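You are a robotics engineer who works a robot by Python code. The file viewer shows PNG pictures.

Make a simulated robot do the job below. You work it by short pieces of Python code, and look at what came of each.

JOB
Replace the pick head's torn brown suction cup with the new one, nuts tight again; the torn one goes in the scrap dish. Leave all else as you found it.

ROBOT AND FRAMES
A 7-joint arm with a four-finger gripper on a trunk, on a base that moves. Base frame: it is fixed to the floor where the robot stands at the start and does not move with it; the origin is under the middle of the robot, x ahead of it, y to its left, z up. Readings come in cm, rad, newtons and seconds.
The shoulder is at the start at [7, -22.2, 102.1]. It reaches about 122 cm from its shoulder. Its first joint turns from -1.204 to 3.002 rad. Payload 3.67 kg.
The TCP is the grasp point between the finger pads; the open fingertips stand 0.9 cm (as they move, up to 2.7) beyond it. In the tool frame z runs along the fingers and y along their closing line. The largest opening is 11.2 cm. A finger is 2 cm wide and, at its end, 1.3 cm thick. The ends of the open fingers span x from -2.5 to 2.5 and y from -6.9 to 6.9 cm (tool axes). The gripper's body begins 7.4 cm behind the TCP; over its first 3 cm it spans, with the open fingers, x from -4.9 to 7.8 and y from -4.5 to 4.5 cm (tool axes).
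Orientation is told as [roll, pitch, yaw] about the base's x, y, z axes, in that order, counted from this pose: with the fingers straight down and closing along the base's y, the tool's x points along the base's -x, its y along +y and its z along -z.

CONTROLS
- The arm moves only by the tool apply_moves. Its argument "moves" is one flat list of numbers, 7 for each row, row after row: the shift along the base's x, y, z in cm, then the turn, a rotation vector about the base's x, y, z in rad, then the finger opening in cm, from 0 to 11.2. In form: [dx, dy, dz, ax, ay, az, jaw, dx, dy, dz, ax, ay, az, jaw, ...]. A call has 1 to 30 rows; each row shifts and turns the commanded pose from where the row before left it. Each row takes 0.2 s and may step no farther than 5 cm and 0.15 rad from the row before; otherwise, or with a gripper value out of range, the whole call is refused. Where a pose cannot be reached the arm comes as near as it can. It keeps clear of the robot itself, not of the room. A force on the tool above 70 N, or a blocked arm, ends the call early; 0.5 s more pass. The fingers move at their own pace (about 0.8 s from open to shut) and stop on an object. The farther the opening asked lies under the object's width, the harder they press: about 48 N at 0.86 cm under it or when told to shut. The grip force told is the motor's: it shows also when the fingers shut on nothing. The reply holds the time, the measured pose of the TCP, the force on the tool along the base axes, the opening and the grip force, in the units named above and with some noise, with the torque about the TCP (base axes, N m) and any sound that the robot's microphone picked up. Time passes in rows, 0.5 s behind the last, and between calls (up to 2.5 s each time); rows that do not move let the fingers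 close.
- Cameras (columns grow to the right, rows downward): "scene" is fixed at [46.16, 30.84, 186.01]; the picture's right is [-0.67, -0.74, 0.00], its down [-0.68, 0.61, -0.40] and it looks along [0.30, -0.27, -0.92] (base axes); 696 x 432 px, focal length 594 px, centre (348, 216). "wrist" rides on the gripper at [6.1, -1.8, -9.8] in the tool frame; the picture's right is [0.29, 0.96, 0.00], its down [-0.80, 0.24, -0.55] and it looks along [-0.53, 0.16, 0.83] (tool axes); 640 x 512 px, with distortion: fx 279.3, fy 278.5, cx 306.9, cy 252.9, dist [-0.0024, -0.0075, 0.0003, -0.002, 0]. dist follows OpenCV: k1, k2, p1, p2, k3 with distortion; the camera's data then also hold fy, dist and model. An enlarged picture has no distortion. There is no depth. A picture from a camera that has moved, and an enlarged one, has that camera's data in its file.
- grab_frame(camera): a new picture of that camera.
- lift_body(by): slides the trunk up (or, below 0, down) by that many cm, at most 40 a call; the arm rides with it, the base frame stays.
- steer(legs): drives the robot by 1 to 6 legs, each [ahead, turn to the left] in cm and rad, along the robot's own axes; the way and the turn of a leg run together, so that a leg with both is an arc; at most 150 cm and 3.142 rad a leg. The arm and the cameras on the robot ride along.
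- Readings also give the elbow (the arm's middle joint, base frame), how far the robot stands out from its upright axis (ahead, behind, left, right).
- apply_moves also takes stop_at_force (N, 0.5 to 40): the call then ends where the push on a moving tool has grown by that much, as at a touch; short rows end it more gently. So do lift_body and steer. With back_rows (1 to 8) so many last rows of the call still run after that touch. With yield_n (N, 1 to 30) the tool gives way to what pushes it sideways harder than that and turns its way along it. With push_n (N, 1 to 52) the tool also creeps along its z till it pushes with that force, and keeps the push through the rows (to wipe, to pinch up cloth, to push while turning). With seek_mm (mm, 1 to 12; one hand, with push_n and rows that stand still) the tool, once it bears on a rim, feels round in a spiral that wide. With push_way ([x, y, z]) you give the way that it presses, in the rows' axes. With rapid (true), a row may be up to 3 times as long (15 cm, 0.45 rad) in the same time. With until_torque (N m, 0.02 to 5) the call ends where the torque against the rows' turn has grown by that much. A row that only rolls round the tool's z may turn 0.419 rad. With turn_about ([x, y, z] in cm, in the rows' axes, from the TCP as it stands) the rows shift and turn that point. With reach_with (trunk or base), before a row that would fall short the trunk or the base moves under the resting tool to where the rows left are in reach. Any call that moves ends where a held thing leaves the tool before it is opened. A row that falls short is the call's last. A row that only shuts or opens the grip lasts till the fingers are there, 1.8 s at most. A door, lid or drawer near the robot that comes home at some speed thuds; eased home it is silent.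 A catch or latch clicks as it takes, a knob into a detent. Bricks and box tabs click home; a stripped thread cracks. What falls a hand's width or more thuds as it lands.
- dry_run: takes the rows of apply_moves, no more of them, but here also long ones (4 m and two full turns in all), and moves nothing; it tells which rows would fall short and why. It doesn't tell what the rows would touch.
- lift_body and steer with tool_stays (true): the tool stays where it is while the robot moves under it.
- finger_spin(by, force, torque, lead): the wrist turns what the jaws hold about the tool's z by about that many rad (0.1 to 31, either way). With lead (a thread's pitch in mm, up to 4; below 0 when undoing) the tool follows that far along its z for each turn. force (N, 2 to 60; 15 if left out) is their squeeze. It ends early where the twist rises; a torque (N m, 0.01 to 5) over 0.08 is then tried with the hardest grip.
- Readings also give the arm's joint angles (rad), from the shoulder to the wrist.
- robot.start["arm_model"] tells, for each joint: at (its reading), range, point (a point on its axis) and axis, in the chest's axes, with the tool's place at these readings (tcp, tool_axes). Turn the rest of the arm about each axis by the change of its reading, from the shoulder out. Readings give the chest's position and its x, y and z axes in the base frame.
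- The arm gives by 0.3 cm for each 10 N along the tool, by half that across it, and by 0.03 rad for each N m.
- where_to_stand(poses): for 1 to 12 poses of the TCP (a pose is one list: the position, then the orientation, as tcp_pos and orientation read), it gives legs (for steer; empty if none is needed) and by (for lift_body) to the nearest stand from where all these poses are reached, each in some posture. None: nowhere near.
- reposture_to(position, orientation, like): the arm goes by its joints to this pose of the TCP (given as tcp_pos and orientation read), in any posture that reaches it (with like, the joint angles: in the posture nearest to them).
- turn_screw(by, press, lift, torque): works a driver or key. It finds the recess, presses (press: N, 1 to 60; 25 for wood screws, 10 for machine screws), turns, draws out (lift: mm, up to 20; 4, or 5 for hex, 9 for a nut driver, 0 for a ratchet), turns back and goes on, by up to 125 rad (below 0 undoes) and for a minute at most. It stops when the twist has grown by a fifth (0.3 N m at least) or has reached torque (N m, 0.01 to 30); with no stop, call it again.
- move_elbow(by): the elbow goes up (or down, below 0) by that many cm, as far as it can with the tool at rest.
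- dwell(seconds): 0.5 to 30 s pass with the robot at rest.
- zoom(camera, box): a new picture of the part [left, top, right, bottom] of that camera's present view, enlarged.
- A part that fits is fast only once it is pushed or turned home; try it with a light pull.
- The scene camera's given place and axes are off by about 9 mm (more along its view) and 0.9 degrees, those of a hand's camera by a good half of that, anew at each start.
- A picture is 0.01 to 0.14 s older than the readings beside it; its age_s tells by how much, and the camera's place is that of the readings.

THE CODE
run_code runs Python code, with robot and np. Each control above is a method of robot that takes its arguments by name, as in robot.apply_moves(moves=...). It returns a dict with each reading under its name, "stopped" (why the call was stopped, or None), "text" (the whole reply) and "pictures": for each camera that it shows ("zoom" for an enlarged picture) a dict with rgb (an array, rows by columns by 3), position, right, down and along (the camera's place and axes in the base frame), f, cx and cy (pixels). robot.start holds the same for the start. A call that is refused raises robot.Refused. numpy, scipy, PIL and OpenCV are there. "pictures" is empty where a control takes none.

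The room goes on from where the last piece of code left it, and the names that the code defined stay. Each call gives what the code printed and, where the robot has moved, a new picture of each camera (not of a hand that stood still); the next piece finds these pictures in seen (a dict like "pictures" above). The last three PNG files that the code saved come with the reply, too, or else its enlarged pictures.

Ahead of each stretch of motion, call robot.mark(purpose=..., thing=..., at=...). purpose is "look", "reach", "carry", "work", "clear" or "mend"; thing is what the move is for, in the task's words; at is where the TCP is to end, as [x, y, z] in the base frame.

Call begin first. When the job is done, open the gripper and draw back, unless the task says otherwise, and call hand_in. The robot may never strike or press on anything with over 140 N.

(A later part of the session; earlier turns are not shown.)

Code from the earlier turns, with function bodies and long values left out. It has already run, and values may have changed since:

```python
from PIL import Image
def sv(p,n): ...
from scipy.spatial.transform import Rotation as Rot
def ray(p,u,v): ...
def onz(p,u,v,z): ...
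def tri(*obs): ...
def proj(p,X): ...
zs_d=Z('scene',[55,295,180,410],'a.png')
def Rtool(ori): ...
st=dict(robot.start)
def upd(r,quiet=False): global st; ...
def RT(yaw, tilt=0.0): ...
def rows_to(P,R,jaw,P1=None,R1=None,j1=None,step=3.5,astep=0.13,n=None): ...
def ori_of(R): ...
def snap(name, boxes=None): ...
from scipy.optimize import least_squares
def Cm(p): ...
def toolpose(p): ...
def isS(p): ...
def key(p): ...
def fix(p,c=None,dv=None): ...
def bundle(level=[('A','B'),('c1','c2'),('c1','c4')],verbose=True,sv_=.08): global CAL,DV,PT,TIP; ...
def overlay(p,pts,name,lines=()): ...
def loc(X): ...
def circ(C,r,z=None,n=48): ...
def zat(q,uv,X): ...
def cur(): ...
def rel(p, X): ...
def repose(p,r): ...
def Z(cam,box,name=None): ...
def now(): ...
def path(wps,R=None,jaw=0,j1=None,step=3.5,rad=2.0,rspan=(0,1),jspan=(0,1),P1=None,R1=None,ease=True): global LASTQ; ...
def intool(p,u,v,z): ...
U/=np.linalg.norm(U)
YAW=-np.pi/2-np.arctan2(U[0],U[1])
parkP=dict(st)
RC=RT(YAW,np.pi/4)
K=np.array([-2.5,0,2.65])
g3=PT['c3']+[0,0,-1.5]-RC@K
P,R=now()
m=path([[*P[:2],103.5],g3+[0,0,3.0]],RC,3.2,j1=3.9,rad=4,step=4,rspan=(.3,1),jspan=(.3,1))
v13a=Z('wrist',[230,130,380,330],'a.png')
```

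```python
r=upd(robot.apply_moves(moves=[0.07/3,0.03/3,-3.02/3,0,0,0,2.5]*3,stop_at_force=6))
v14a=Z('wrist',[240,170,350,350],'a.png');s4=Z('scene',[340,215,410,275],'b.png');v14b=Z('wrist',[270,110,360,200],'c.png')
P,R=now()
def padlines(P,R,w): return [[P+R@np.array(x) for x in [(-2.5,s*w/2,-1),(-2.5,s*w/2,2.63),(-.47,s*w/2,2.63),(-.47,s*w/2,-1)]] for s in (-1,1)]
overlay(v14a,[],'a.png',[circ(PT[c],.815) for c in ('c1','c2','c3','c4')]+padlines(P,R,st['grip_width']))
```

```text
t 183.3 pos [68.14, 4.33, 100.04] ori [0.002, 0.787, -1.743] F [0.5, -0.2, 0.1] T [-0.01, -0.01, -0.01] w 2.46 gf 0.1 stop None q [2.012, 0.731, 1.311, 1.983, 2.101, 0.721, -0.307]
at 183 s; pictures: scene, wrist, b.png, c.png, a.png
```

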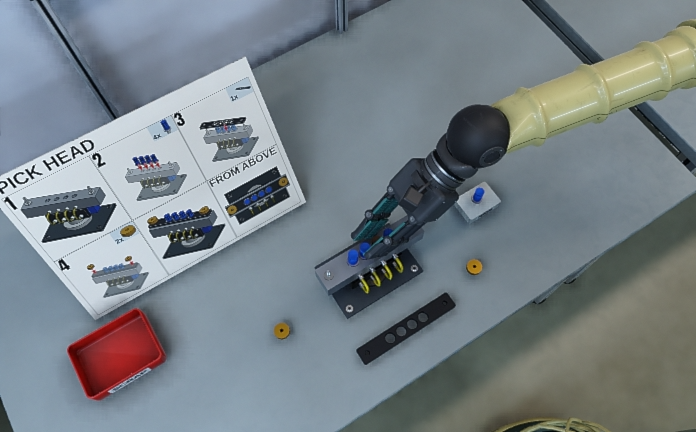

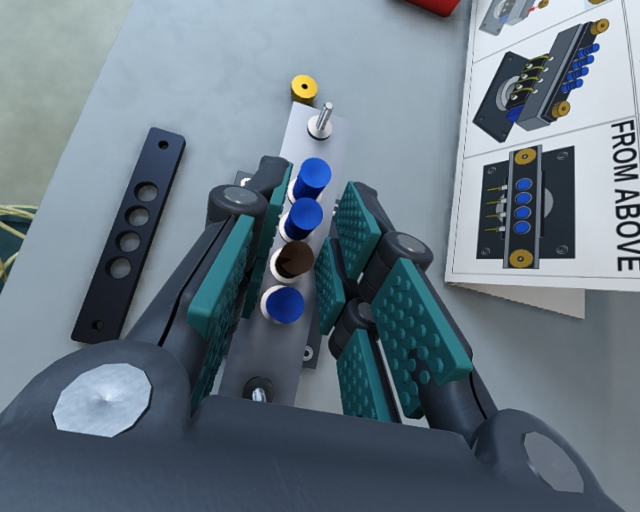

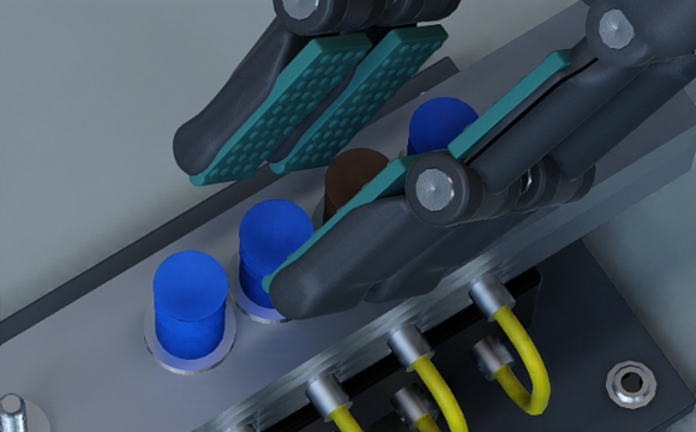

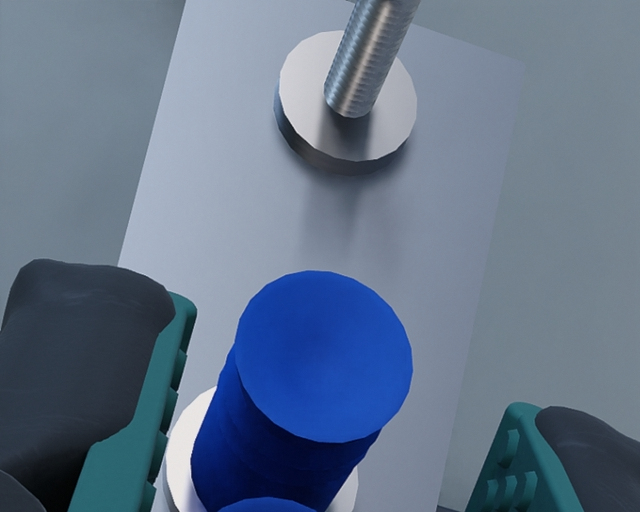

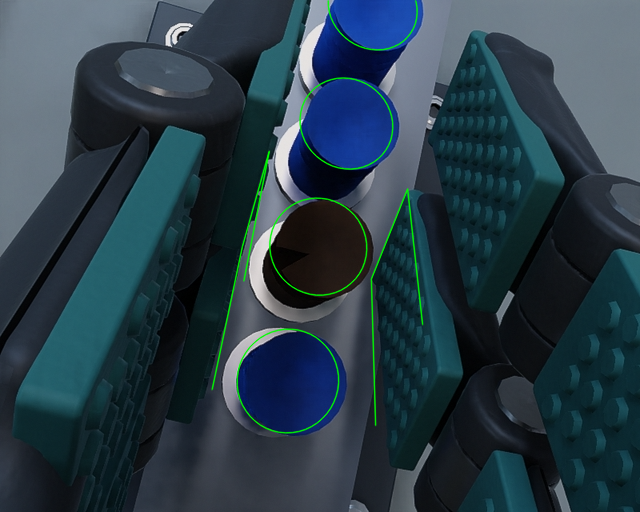

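```python
r=upd(robot.apply_moves(moves=[0,0,0,0,0,0,0.8]));cup0=dict(st)
v15a=Z('wrist',[240,170,350,350],'c.png');v15b=Z('wrist',[275,95,365,200])
robot.mark(purpose='work',thing='torn brown suction cup',at=[68.14,4.33,102.4])
r=upd(robot.apply_moves(moves=[0,0,.3,0,0,0,0.8]*8,stop_at_force=35))
v16a=Z('wrist',[240,170,350,350],'a.png');s5=Z('scene',[340,215,410,275],'b.png')
```

```text
t 184.3 pos [68.14, 4.37, 100.05] ori [0.0, 0.785, -1.745] F [-0.6, -0.2, 0.3] T [-0.04, 0.05, -0.01] w 1.62 gf 33.7 stop None q [2.011, 0.731, 1.312, 1.983, 2.103, 0.723, -0.307]
t 186.4 pos [68.09, 4.3, 102.36] ori [0.002, 0.784, -1.744] F [-0.4, -0.2, -0.5] T [-0.02, -0.02, 0.01] w 1.62 gf 34.3 stop None q [2.03, 0.731, 1.333, 1.969, 2.128, 0.752, -0.309]
at 186 s; pictures: scene, wrist, c.png, a.png, b.png
```

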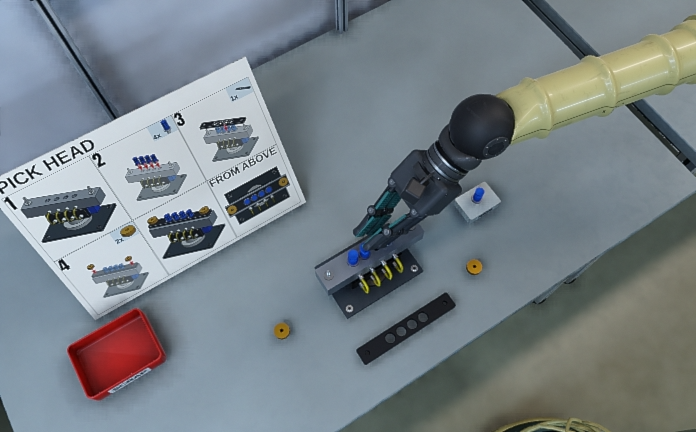

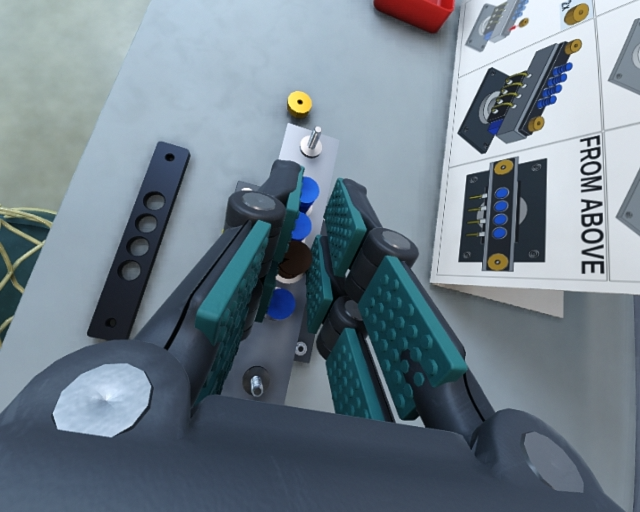

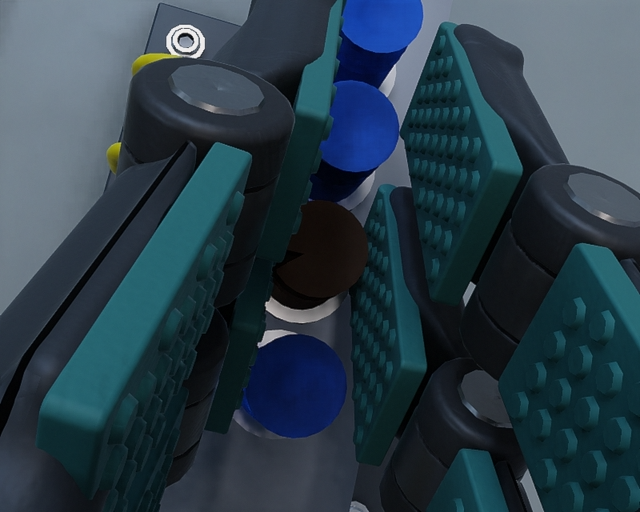

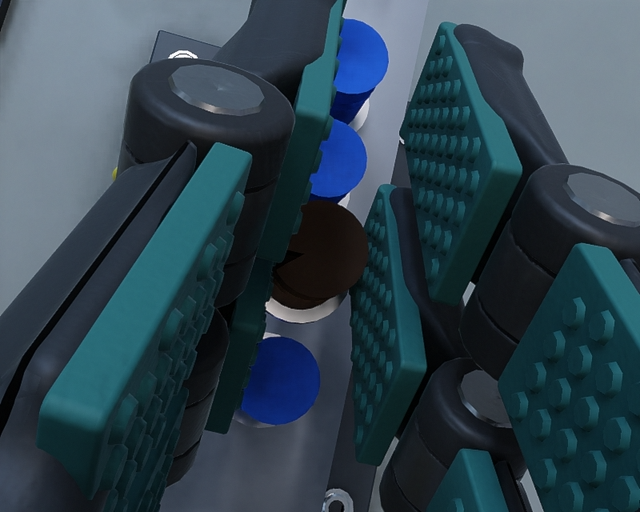

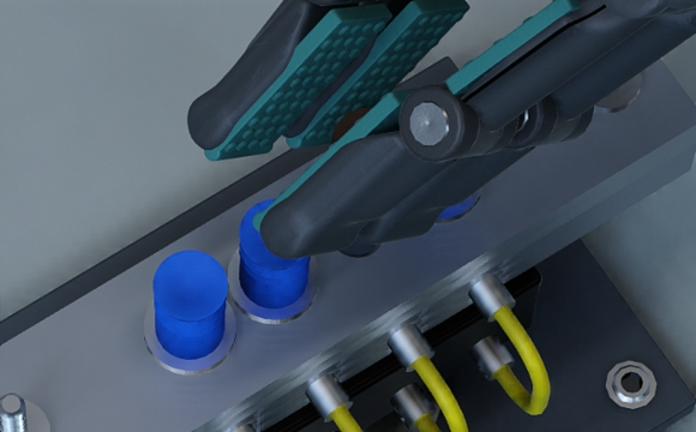

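```python
cup1=dict(st);v16b=Z('wrist',[275,95,365,200]);v16c=Z('wrist',[220,320,320,405])
q=fix(zs_d);D=np.array([onz(q,*uv,88.5) for uv in [(243,388),(512,228),(420,51),(161,205)]]);print(D,D.mean(0))
dish=D.mean(0)+[-.7,-1.2,0];dish[2]=92.6
P,R=now();RD=RT(YAW-.5,np.pi/4)
m=path([P+[0,0,4.2],[*(P[:2]*.4+dish[:2]*.6),P[2]+3],[*dish[:2],97.5],dish],RD,0.8,rad=2.5,step=4.2,rspan=(.2,.85))
d=robot.dry_run(moves=m)['text'];print(d,LASTQ[:6])
if 'every row' in d:
    robot.mark(purpose='carry',thing='torn brown suction cup',at=[float(dish[0]),float(dish[1]),91.7])
    r=upd(robot.apply_moves(moves=m))
    Z('scene',[55,295,180,410],'a.png')
```

```text
[[81.424 53.599 88.5  ]
 [79.362 41.376 88.5  ]
 [88.593 39.942 88.5  ]
 [90.395 52.141 88.5  ]] [84.944 46.765 88.5  ]
every row is in reach [[ 68.09    4.3   102.36 ]
 [ 68.09    4.3   104.22 ]
 [ 68.309   4.859 106.037]
 [ 69.676   8.35  106.364]
 [ 71.159  12.141 106.18 ]
 [ 72.643  15.932 105.996]]
t 190.2 pos [84.31, 45.67, 92.64] ori [-0.004, 0.788, -2.238] F [-1.4, -0.2, -0.3] T [-0.05, 0.0, 0.0] w 1.62 gf 33.5 stop None q [2.035, -0.236, 1.009, 1.164, 1.943, 0.464, 0.48]
at 190 s; pictures: scene, wrist, a.png
```

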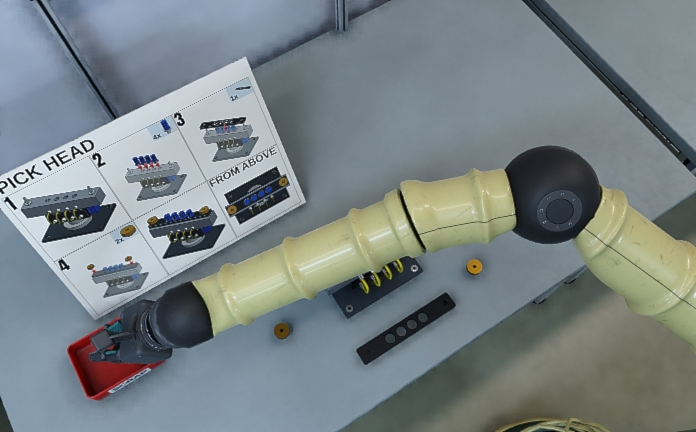

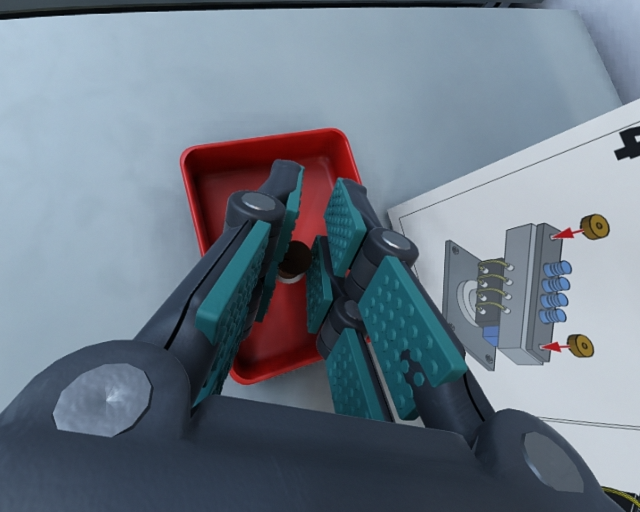

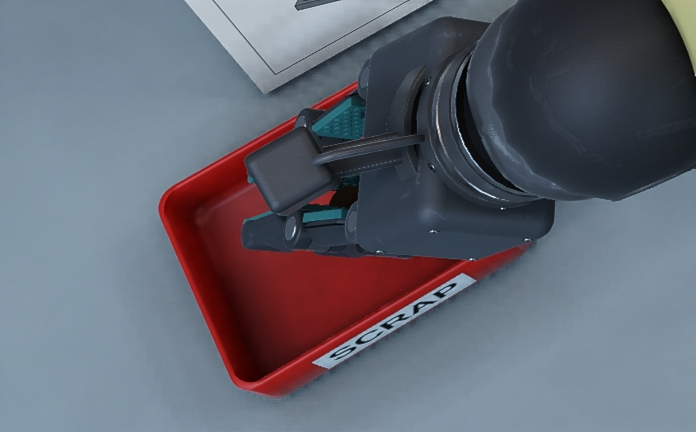

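```python
r=upd(robot.apply_moves(moves=[0,0,-.25,0,0,0,.8]*7,stop_at_force=3))
robot.mark(purpose='clear',thing='torn brown suction cup',at=[float(x) for x in st['tcp_pos']])
r=upd(robot.apply_moves(moves=[0,0,0,0,0,0,3.2]))
Z('wrist',[200,150,400,380],'c.png')
off=np.array(cup0['tcp_pos'])-PT['c3'];gN=PT['newtop']+[0,0,-1.5]-RC@K;print(off,gN)
P,R=now()
m=path([P+[0,0,8],[78,26,106],[68,-7,106],[*gN[:2],99],gN+[0,0,3]],RC,3.2,rad=4,step=4.8,rspan=(.15,.8))
d=robot.dry_run(moves=m)['text'];print(d,len(m)//7)
if 'every row' in d:
    robot.mark(purpose='reach',thing='new suction cup',at=[float(x) for x in gN])
    r=upd(robot.apply_moves(moves=m))
    v17a=Z('wrist',[235,215,345,325],'a.png');s6=Z('scene',[340,215,410,275],'b.png');Z('scene',[55,295,180,410],'c.png')
```

```text
t 191.9 pos [84.25, 45.72, 91.54] ori [-0.004, 0.788, -2.238] F [0.4, 0.2, 1.6] T [-0.01, 0.02, -0.02] w 1.62 gf 34.0 stop stopped in row 6: the force on the tool changed by as much as was asked; the commanded pose now lies on the row's line, as far along as the tool got q [2.025, -0.241, 0.998, 1.162, 1.932, 0.454, 0.49]
t 192.5 pos [84.27, 45.72, 91.51] ori [-0.003, 0.788, -2.236] F [-1.4, 0.6, 0.3] T [-0.02, 0.03, -0.02] w 3.15 gf 0.2 stop None q [2.025, -0.241, 0.998, 1.162, 1.932, 0.456, 0.489]
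[ 0.026 -0.126  2.152] [ 64.664 -18.138  91.957]
every row is in reach 22
t 197.4 pos [64.7, -18.22, 95.06] ori [0.005, 0.785, -1.742] F [0.6, -0.3, 0.3] T [0.0, -0.02, -0.02] w 3.15 gf 0.2 stop None q [1.984, 1.169, 1.265, 2.086, 2.196, 0.894, -0.667]
at 197 s; pictures: scene, wrist, a.png, b.png, c.png
```

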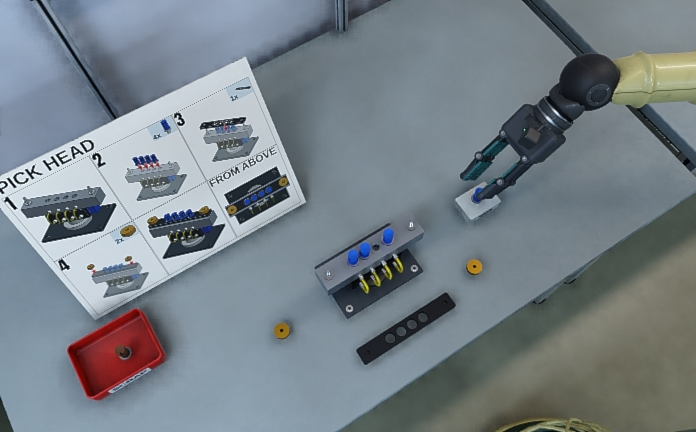

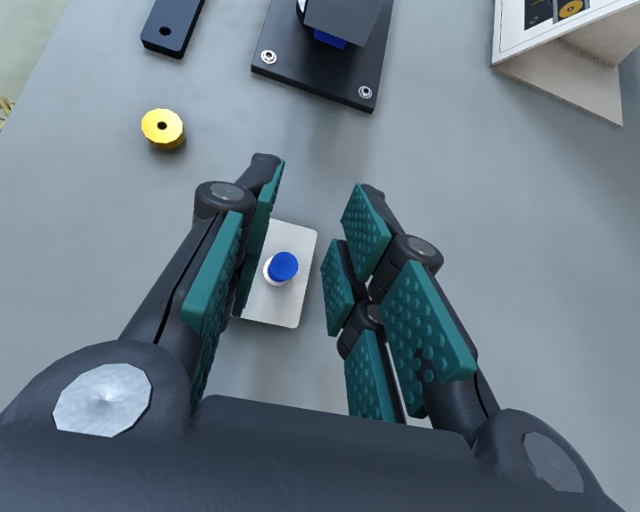

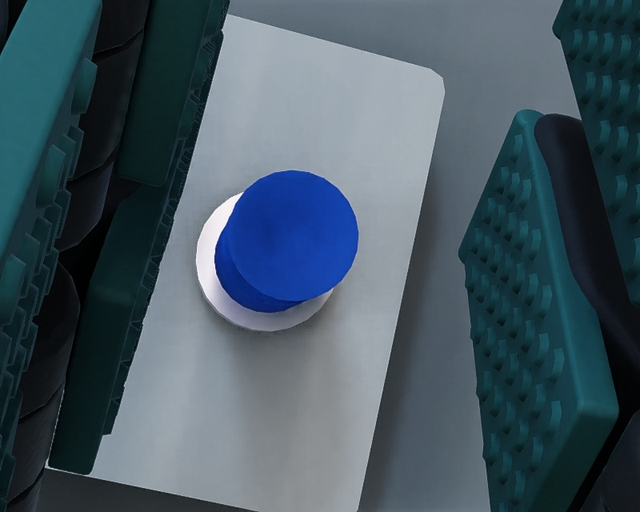

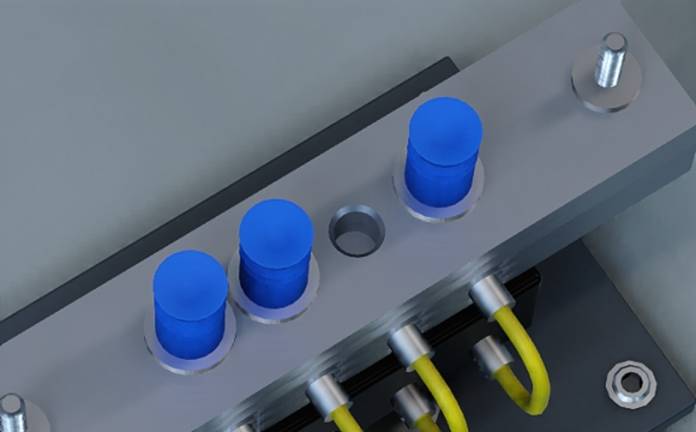

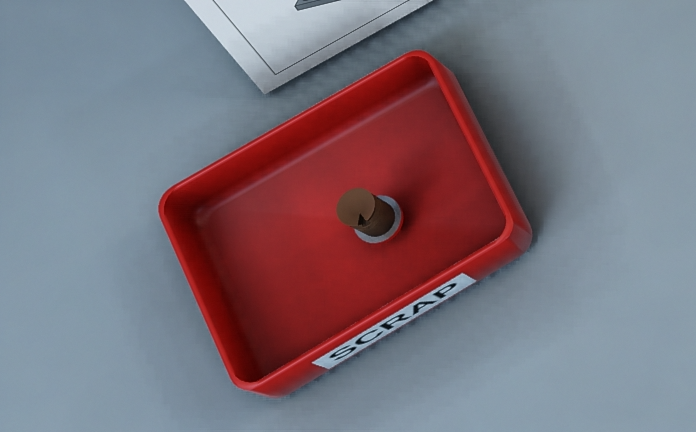

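```python
N=onz(fix(v17a),293,236,89.85);print(N,PT['newtop'],np.linalg.norm(onz(fix(v17a),228,236,89.85)-onz(fix(v17a),358,236,89.85)))
P,R=now();d=N+[0,0,-1.5]-RC@K-P;print(d)
d[2]+=.1
w=Rot.from_matrix(RC@R.T).as_rotvec()*.6
r=upd(robot.apply_moves(moves=[*map(float,d/3),*map(float,w/3),2.5]*3,stop_at_force=6))
v18a=Z('wrist',[240,170,350,350],'a.png');sv(v14a,'b.png')
```

```text
[ 64.608 -18.118  89.85 ] [ 64.682 -18.034  89.816] 1.6191675756533306
[-0.11  -0.002 -3.068]
t 199.0 pos [64.56, -18.16, 91.98] ori [0.006, 0.785, -1.744] F [-0.1, 0.3, 0.1] T [-0.02, 0.03, -0.01] w 2.48 gf 0.1 stop None q [1.953, 1.173, 1.241, 2.1, 2.168, 0.853, -0.682]
at 199 s; pictures: scene, wrist, a.png, b.png
```

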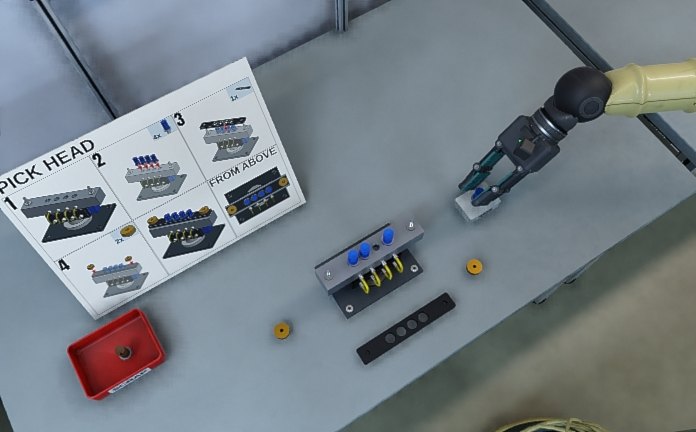

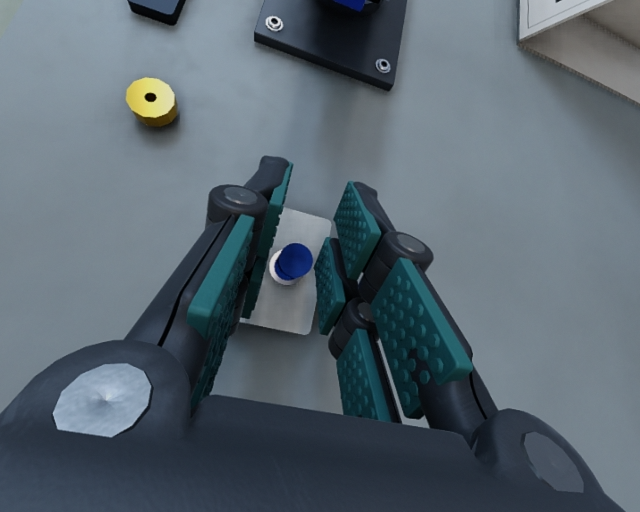

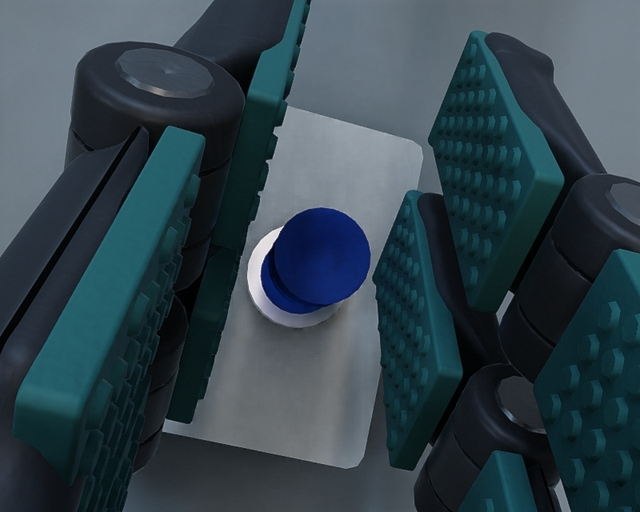

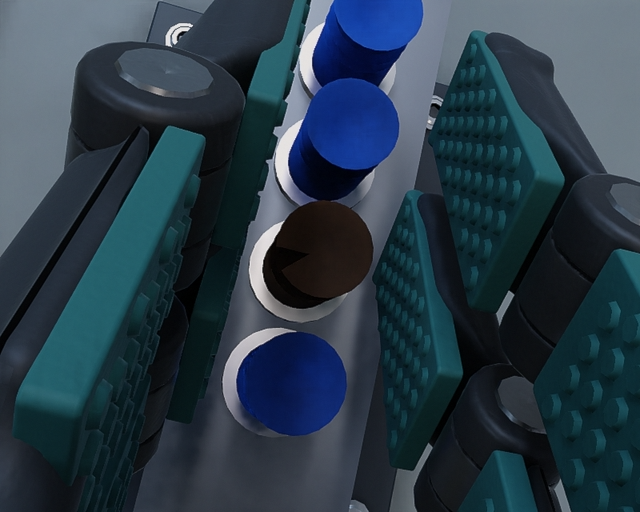

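```python
r=upd(robot.apply_moves(moves=[0,0,0,0,0,0,0.6]))
v19a=Z('wrist',[240,170,350,350],'c.png')
gI=np.array(cup0['tcp_pos'])+0.1*U
robot.mark(purpose='carry',thing='new suction cup',at=[float(x) for x in gI])
r=upd(robot.apply_moves(moves=[0,0,.4,0,0,0,0.6]*5,stop_at_force=30))
v20a=Z('wrist',[240,170,350,350],'a.png');Z('scene',[440,160,530,235],'b.png');
```

```text
t 199.5 pos [64.61, -18.02, 92.04] ori [0.006, 0.785, -1.744] F [0.8, 0.7, -0.3] T [-0.01, -0.02, 0.03] w 1.61 gf 43.4 stop None q [1.953, 1.173, 1.241, 2.1, 2.168, 0.852, -0.682]
t 201.0 pos [64.53, -18.11, 94.1] ori [0.006, 0.785, -1.744] F [-0.3, -0.5, -0.3] T [-0.02, -0.01, -0.01] w 1.61 gf 43.2 stop None q [1.977, 1.171, 1.255, 2.094, 2.187, 0.878, -0.67]
at 201 s; pictures: scene, wrist, c.png, a.png, b.png
```

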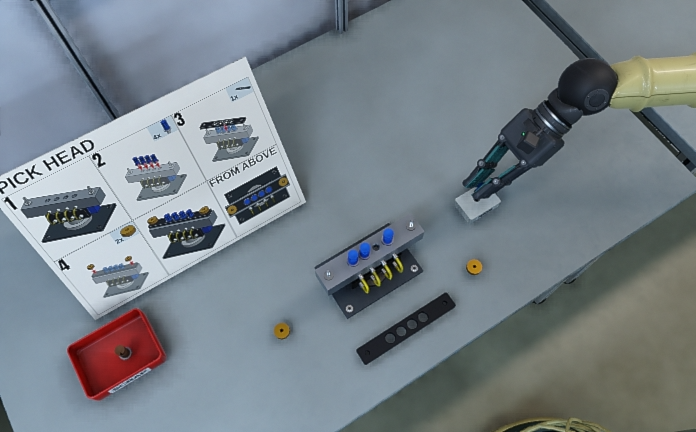

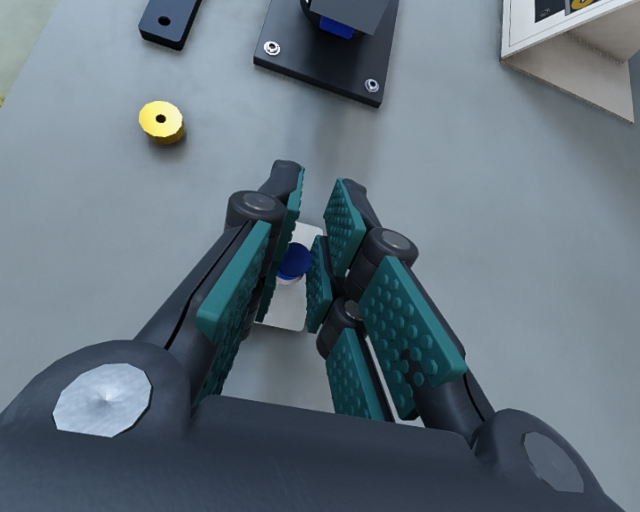

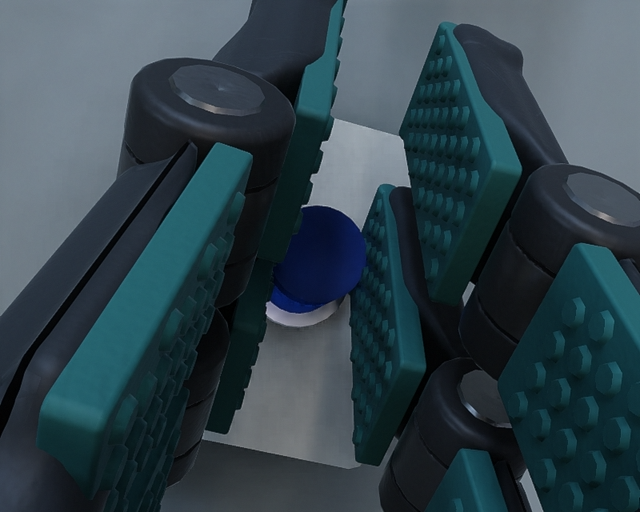

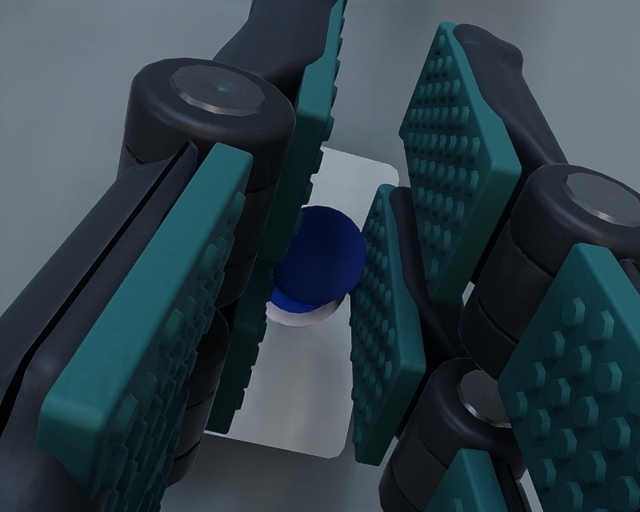

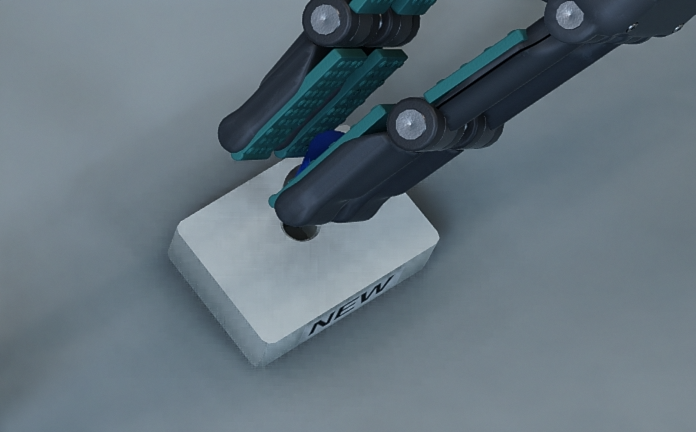

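```python
P,R=now();h=np.array([68.12,4.42,103.5])
m=path([[P[0]+.3,P[1]+2,106.2],[*h[:2],106.2],h],RC,0.6,rad=4,step=4)
r=upd(robot.apply_moves(moves=m))
P,R=now();d=np.array([68.12,4.42,102.36])-P;d[:2]*=.7
r=upd(robot.apply_moves(moves=[*map(float,d/3),0,0,0,.6]*3,stop_at_force=4))
v21a=Z('wrist',[240,170,350,350],'a.png');v21b=Z('wrist',[275,95,365,200]);v21c=Z('wrist',[220,320,320,405])
def pair(a,b,n): Image.fromarray(np.hstack([a['rgb'],b['rgb']]).astype('uint8')).save(n)
pair(v16a,v21a,'a.png');pair(v16b,v21b,'b.png');pair(v16c,v21c,'c.png')
```

```text
t 204.0 pos [68.11, 4.35, 103.54] ori [-0.009, 0.786, -1.744] F [0.3, -0.7, -0.3] T [0.0, 0.01, 0.01] w 1.61 gf 43.5 stop None q [2.07, 0.723, 1.304, 1.955, 2.194, 0.749, -0.353]
t 205.0 pos [68.11, 4.46, 102.42] ori [-0.01, 0.786, -1.742] F [-0.7, 0.1, 0.0] T [0.01, -0.02, -0.03] w 1.61 gf 43.5 stop None q [2.061, 0.723, 1.293, 1.963, 2.18, 0.735, -0.349]
at 205 s; pictures: scene, wrist, a.png, b.png, c.png
```

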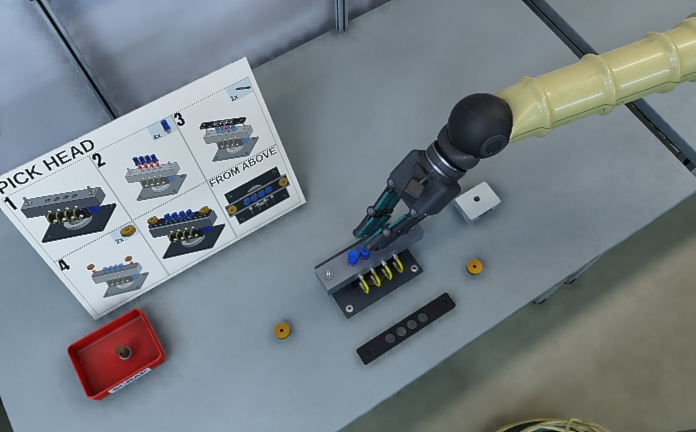

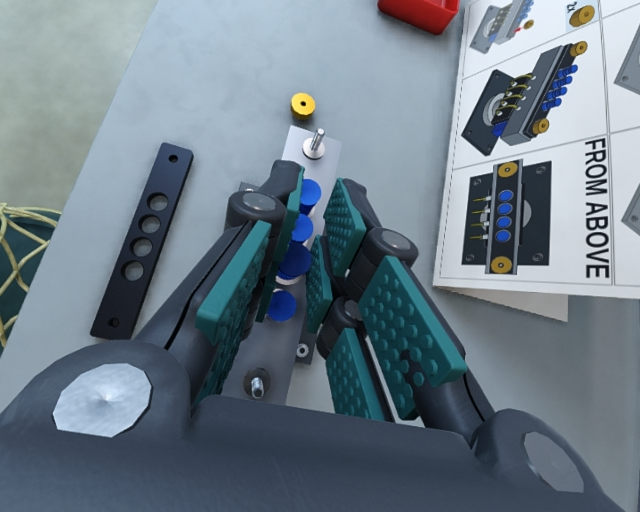

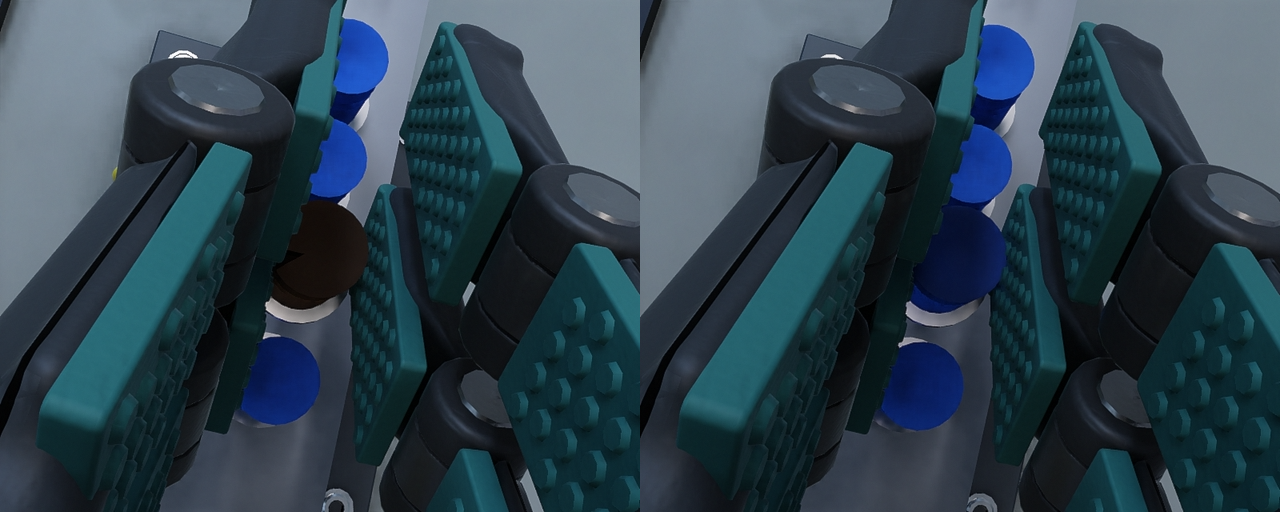

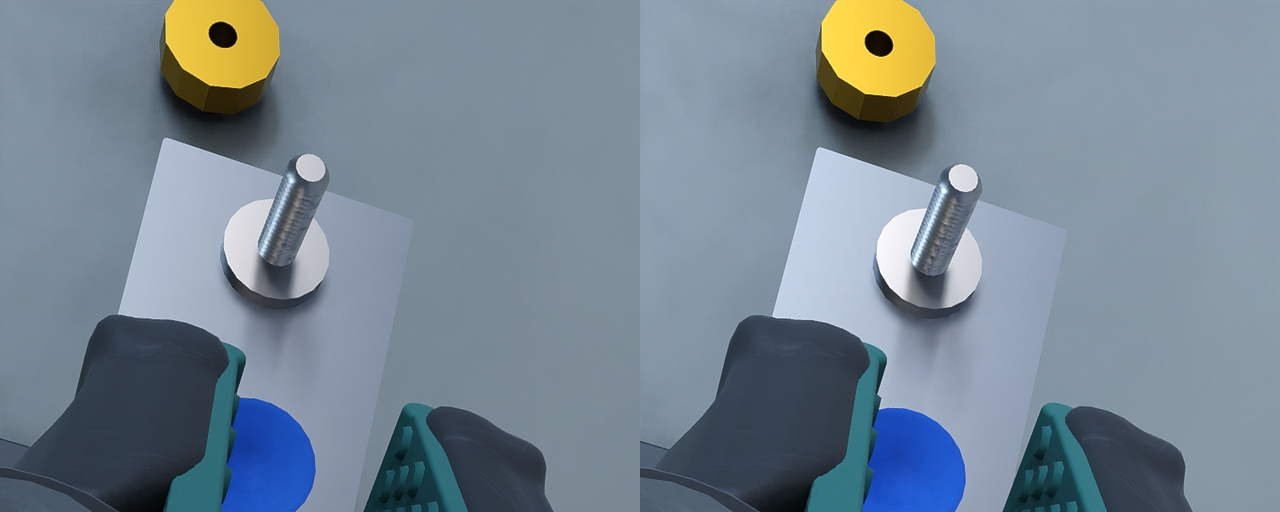

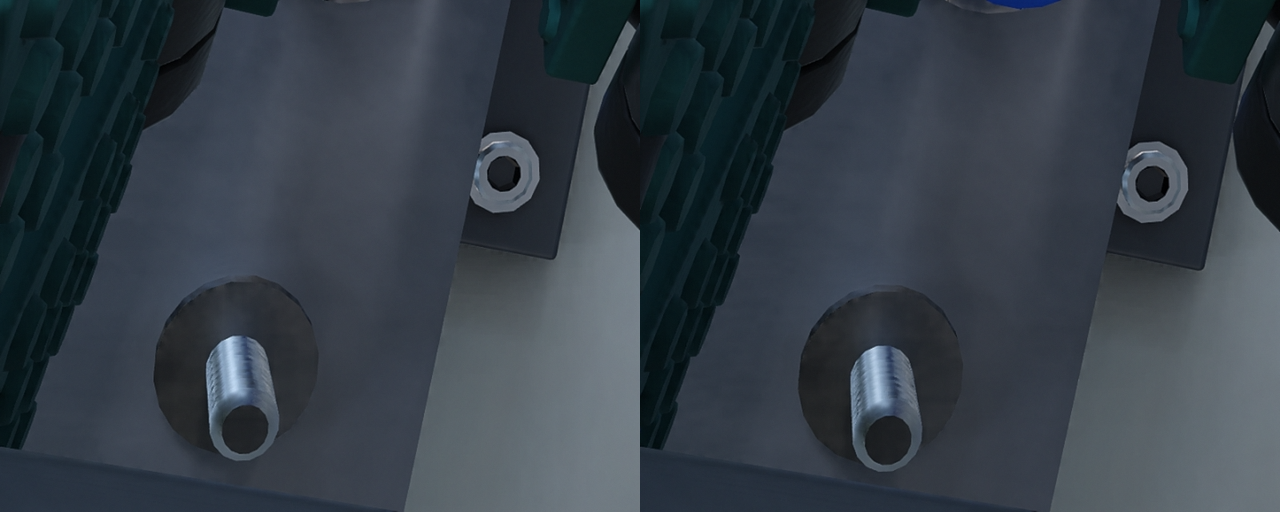

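```python
def locate(obs,r):
    # true tool pose from landmarks; obs=(pic,u,v,X)
    P=np.array(r['tcp_pos']);R=Rtool(r['orientation'])
    def res(x):
        Q=Rot.from_rotvec(x[3:]).as_matrix();out=[x[:3]/.1,x[3:]/.002]
        for p,u,v,X in obs:
            Y=P+Q.T@(X-P-x[:3]);out.append((proj(fix(p,dv={}),Y)-[u,v])/p['f']*np.linalg.norm(X-p['position'])/.015)
        return np.concatenate(out)
    s=least_squares(res,np.zeros(6));print('  delta',s.x,'res',np.round(s.fun[6:]*.015,2))
    return P+s.x[:3],Rot.from_rotvec(s.x[3:]).as_matrix()@R
def cuptool(p,u,v,Rg,drop=2.15):
    q=fix(p,dv={});P,R=toolpose(p);o,d=ray(q,u,v);o=R.T@(o-P);d=R.T@d;n=Rg.T@[0,0,1.]
    return o+d*(-drop-o@n)/(d@n),n
Pq,Rq=locate([(v16b,310.5,168,PT['sA']),(v16c,245,430.5,PT['sB']),(v16a,279,381,PT['c4'])],cup1)
t,n=cuptool(v16a,320,249.5,Rtool(cup0['orientation']));print('old top',Pq+Rq@t,'tip',Pq+Rq@(t-4.2*n))
Pq,Rq=locate([(v21b,323,178,PT['sA']),(v21c,248,441,PT['sB']),(v21a,282,386,PT['c4'])],st)
RgN=Rtool([0.006,0.785,-1.744]);tN,nN=cuptool(v20a,318,254.5,RgN);print('new top',Pq+Rq@tN,'tip',Pq+Rq@(tN-4.2*nN),'hole',PT['c3'])
print(Rot.from_matrix(RgN@Rq.T).as_rotvec())
```

```text
delta [-0.036  0.054 -0.004  0.    -0.001  0.   ] res [ 0.01  0.    0.03  0.01 -0.05 -0.01]
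old top [ 68.058   4.453 100.206] tip [68.066  4.448 96.006]
  delta [-0.105 -0.028 -0.064 -0.    -0.    -0.001] res [ 0.01  0.    0.03  0.01 -0.05 -0.01]
new top [ 67.962   4.45  100.206] tip [67.917  4.461 96.006] hole [68.114  4.496 97.898]
[-0.003 -0.011 -0.013]
at 205 s; pictures: none, as the robot has not moved
```

```python
robot.mark(purpose='work',thing='new suction cup',at=[68.2,4.48,100.05])
r=upd(robot.apply_moves(moves=[0.055,0.015,-.3,-.001,-.005,-.004,.6]*2+[0,0,-.18,0,0,0,.6]*11,stop_at_force=6))
v22a=Z('wrist',[240,170,350,350]);v22b=Z('wrist',[275,95,365,200]);pair(v15a,v22a,'a.png');pair(v15b,v22b,'b.png')
```

```text
t 207.1 pos [68.19, 4.46, 101.16] ori [-0.005, 0.781, -1.747] F [-1.1, -0.7, 1.2] T [0.01, 0.15, -0.02] w 1.61 gf 42.4 stop stopped in row 8: the force on the tool changed by as much as was asked; the commanded pose now lies on the row's line, as far along as the tool got q [2.058, 0.719, 1.276, 1.969, 2.157, 0.717, -0.335]
at 207 s; pictures: scene, wrist, a.png, b.png
```

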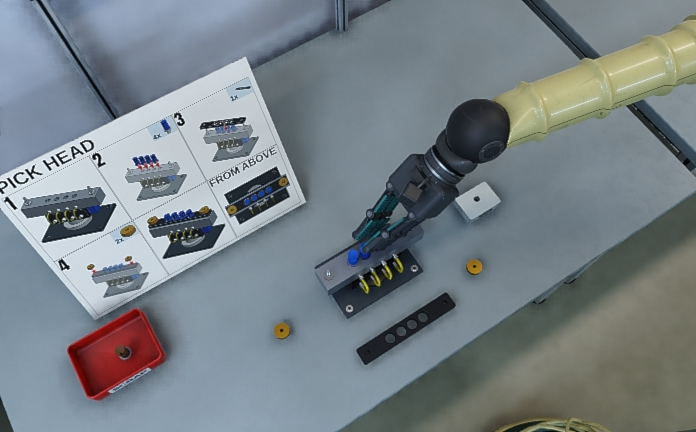

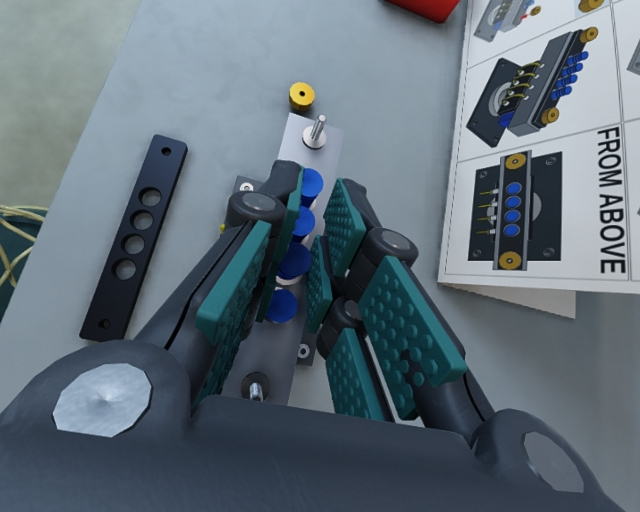

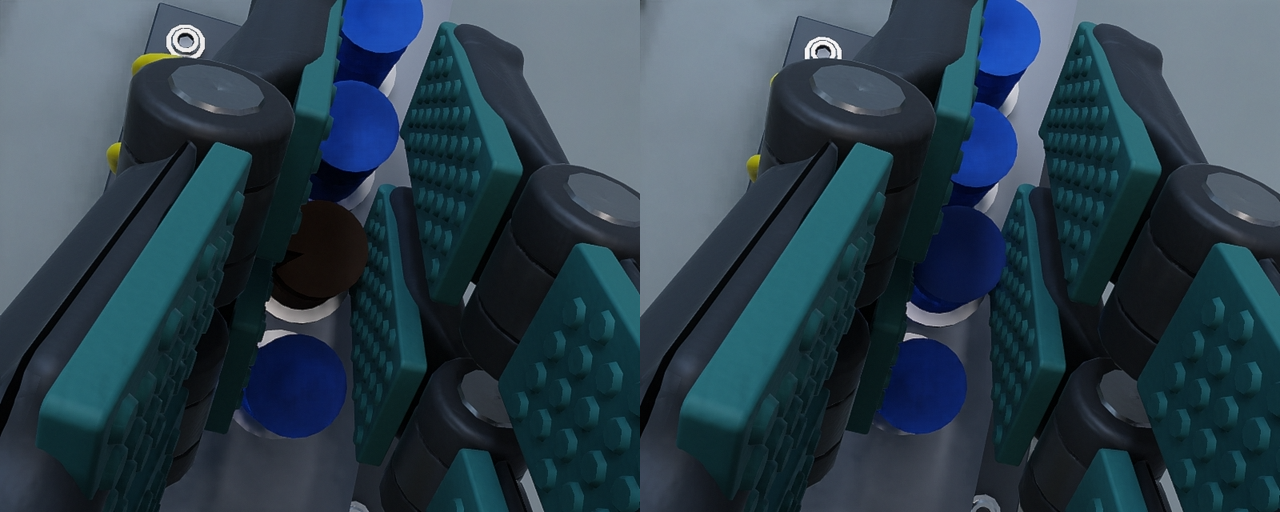

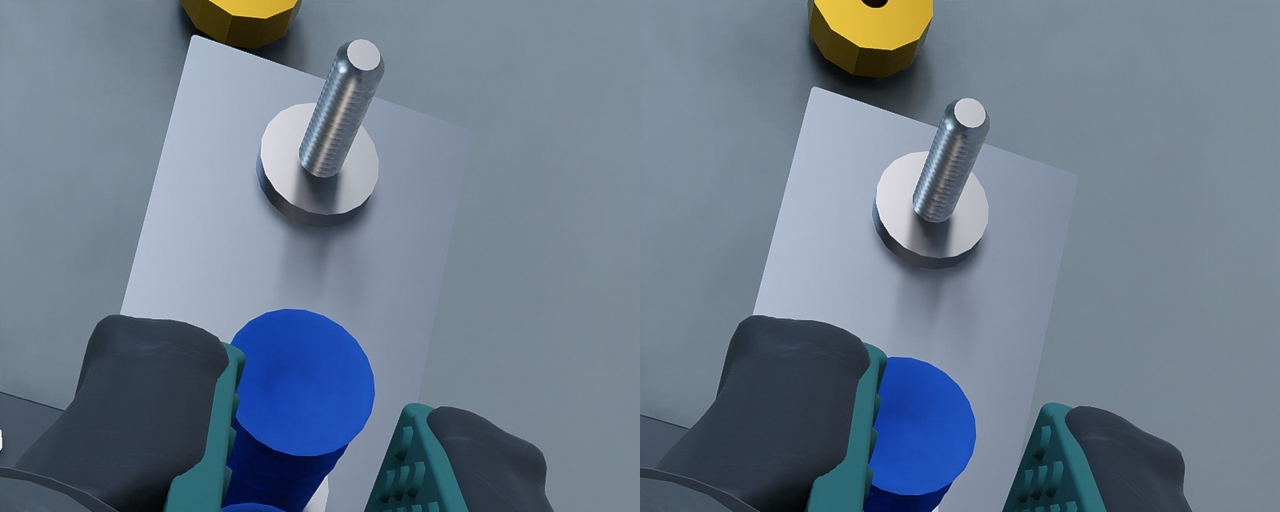

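```python
Pq,Rq=locate([(v15b,363.5,54.5,PT['sA']),(v15a,296,386,PT['c4']),(v15b,302,383,PT['c1'])],cup0)
t,n=cuptool(v15a,319.5,249,Rtool(cup0['orientation']));print('old top',Pq+Rq@t,'tip',Pq+Rq@(t-4.2*n))
Pq,Rq=locate([(v22b,329,113,PT['sA']),(v22a,281,386,PT['c4']),(v22b,269,426,PT['c1'])],st)
print('new top',Pq+Rq@tN,'tip',Pq+Rq@(tN-4.2*nN),'hole',PT['c3'])
```

```text
delta [-0.124  0.046 -0.038  0.001 -0.    -0.001] res [ 0.01 -0.01  0.   -0.01 -0.02  0.01]
old top [68.008  4.526 97.862] tip [68.009  4.53  93.662]
  delta [-0.051 -0.021 -0.036  0.001 -0.    -0.003] res [ 0.03 -0.01 -0.   -0.01 -0.02  0.02]
new top [68.102  4.449 98.974] tip [68.069  4.443 94.774] hole [68.114  4.496 97.898]
at 207 s; pictures: none, as the robot has not moved
```

```python
r=upd(robot.apply_moves(moves=[-0.09,0.07,-.03,0,0,0,.6]+[0,0,-.15,0,0,0,.6]*10,stop_at_force=15))
print(r['text'])
v23a=Z('wrist',[240,170,350,350]);v23b=Z('wrist',[275,95,365,200]);pair(v15a,v23a,'a.png');pair(v15b,v23b,'b.png')
```

```text
t 209.5 pos [68.06, 4.53, 100.14] ori [0.006, 0.784, -1.739] F [-2.7, 1.3, 12.5] T [0.01, 0.27, -0.01] w 1.61 gf 42.5 stop None q [2.049, 0.721, 1.265, 1.981, 2.135, 0.693, -0.332]
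time_s: 209.5
tcp_pos: [68.06, 4.53, 100.14]
orientation: [0.006, 0.784, -1.739]
wrist_force: [-2.7, 1.3, 12.5]
torque: [0.01, 0.27, -0.01]
grip_width: 1.61
grasp_force: 42.5
joint angles: [2.049, 0.721, 1.265, 1.981, 2.135, 0.693, -0.332]
elbow: [44.31, -54.32, 119.88]
joints allow a turn about the tool's z of: [3.84, -2.793]
trunk travel left (down, up): [-46.9, 37.1]
robot x, y, heading: [-0.2, -0.12, 0.002]
stands out: [71.6, 28.0, 30.0, 62.6]
chest position: [-0.04, -0.11, 102.14]
chest axes: [[1.0, 0.0, 0.0008], [0.0, 1.0, 0.0004], [-0.0008, -0.0004, 1.0]]
at 210 s; pictures: scene, wrist, a.png, b.png
```

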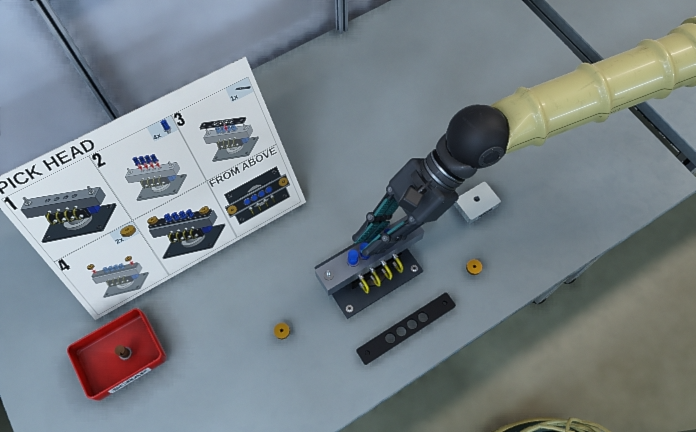

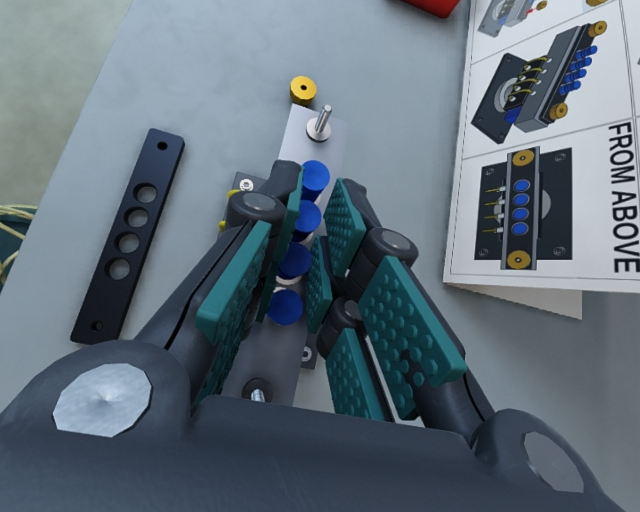

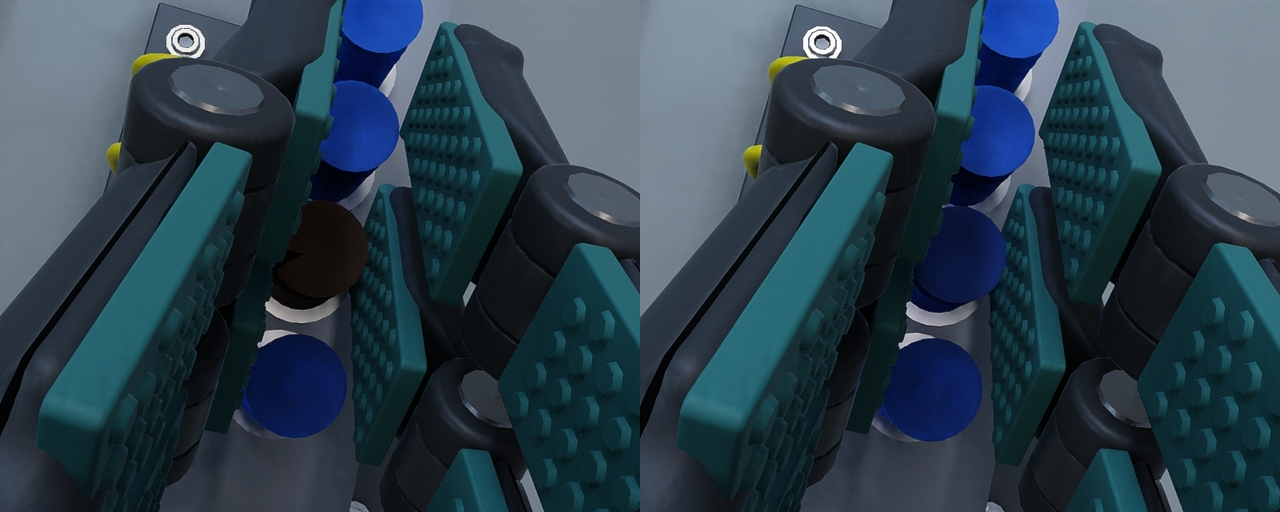

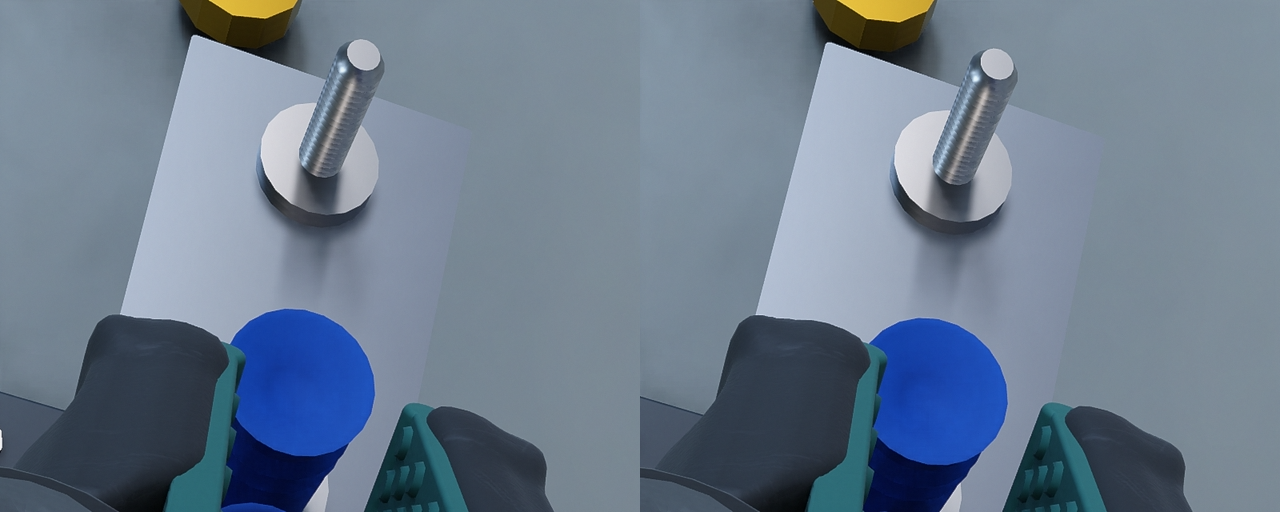

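```python
r=upd(robot.apply_moves(moves=[-0.05,0.0,-.17,0,0,0,.6]*2+[0,0,0,0,0,0,.6]*2))
print(r['text'].split('grip_width')[0], r.get('sound'))
v24a=Z('wrist',[240,170,350,350]);v24b=Z('wrist',[275,95,365,200]);pair(v23a,v24a,'a.png');pair(v23b,v24b,'b.png')
```

```text
t 210.4 pos [68.03, 4.51, 100.13] ori [0.016, 0.788, -1.733] F [2.4, 1.8, 21.4] T [0.05, 0.1, 0.03] w 1.61 gf 42.5 stop None q [2.051, 0.724, 1.264, 1.986, 2.128, 0.684, -0.33]
time_s: 210.4
tcp_pos: [68.03, 4.51, 100.13]
orientation: [0.016, 0.788, -1.733]
wrist_force: [2.4, 1.8, 21.4]
mean force: [1.56, 2.29, 21.17]
torque: [0.05, 0.1, 0.03]
 None
at 210 s; pictures: scene, wrist, a.png, b.png
```

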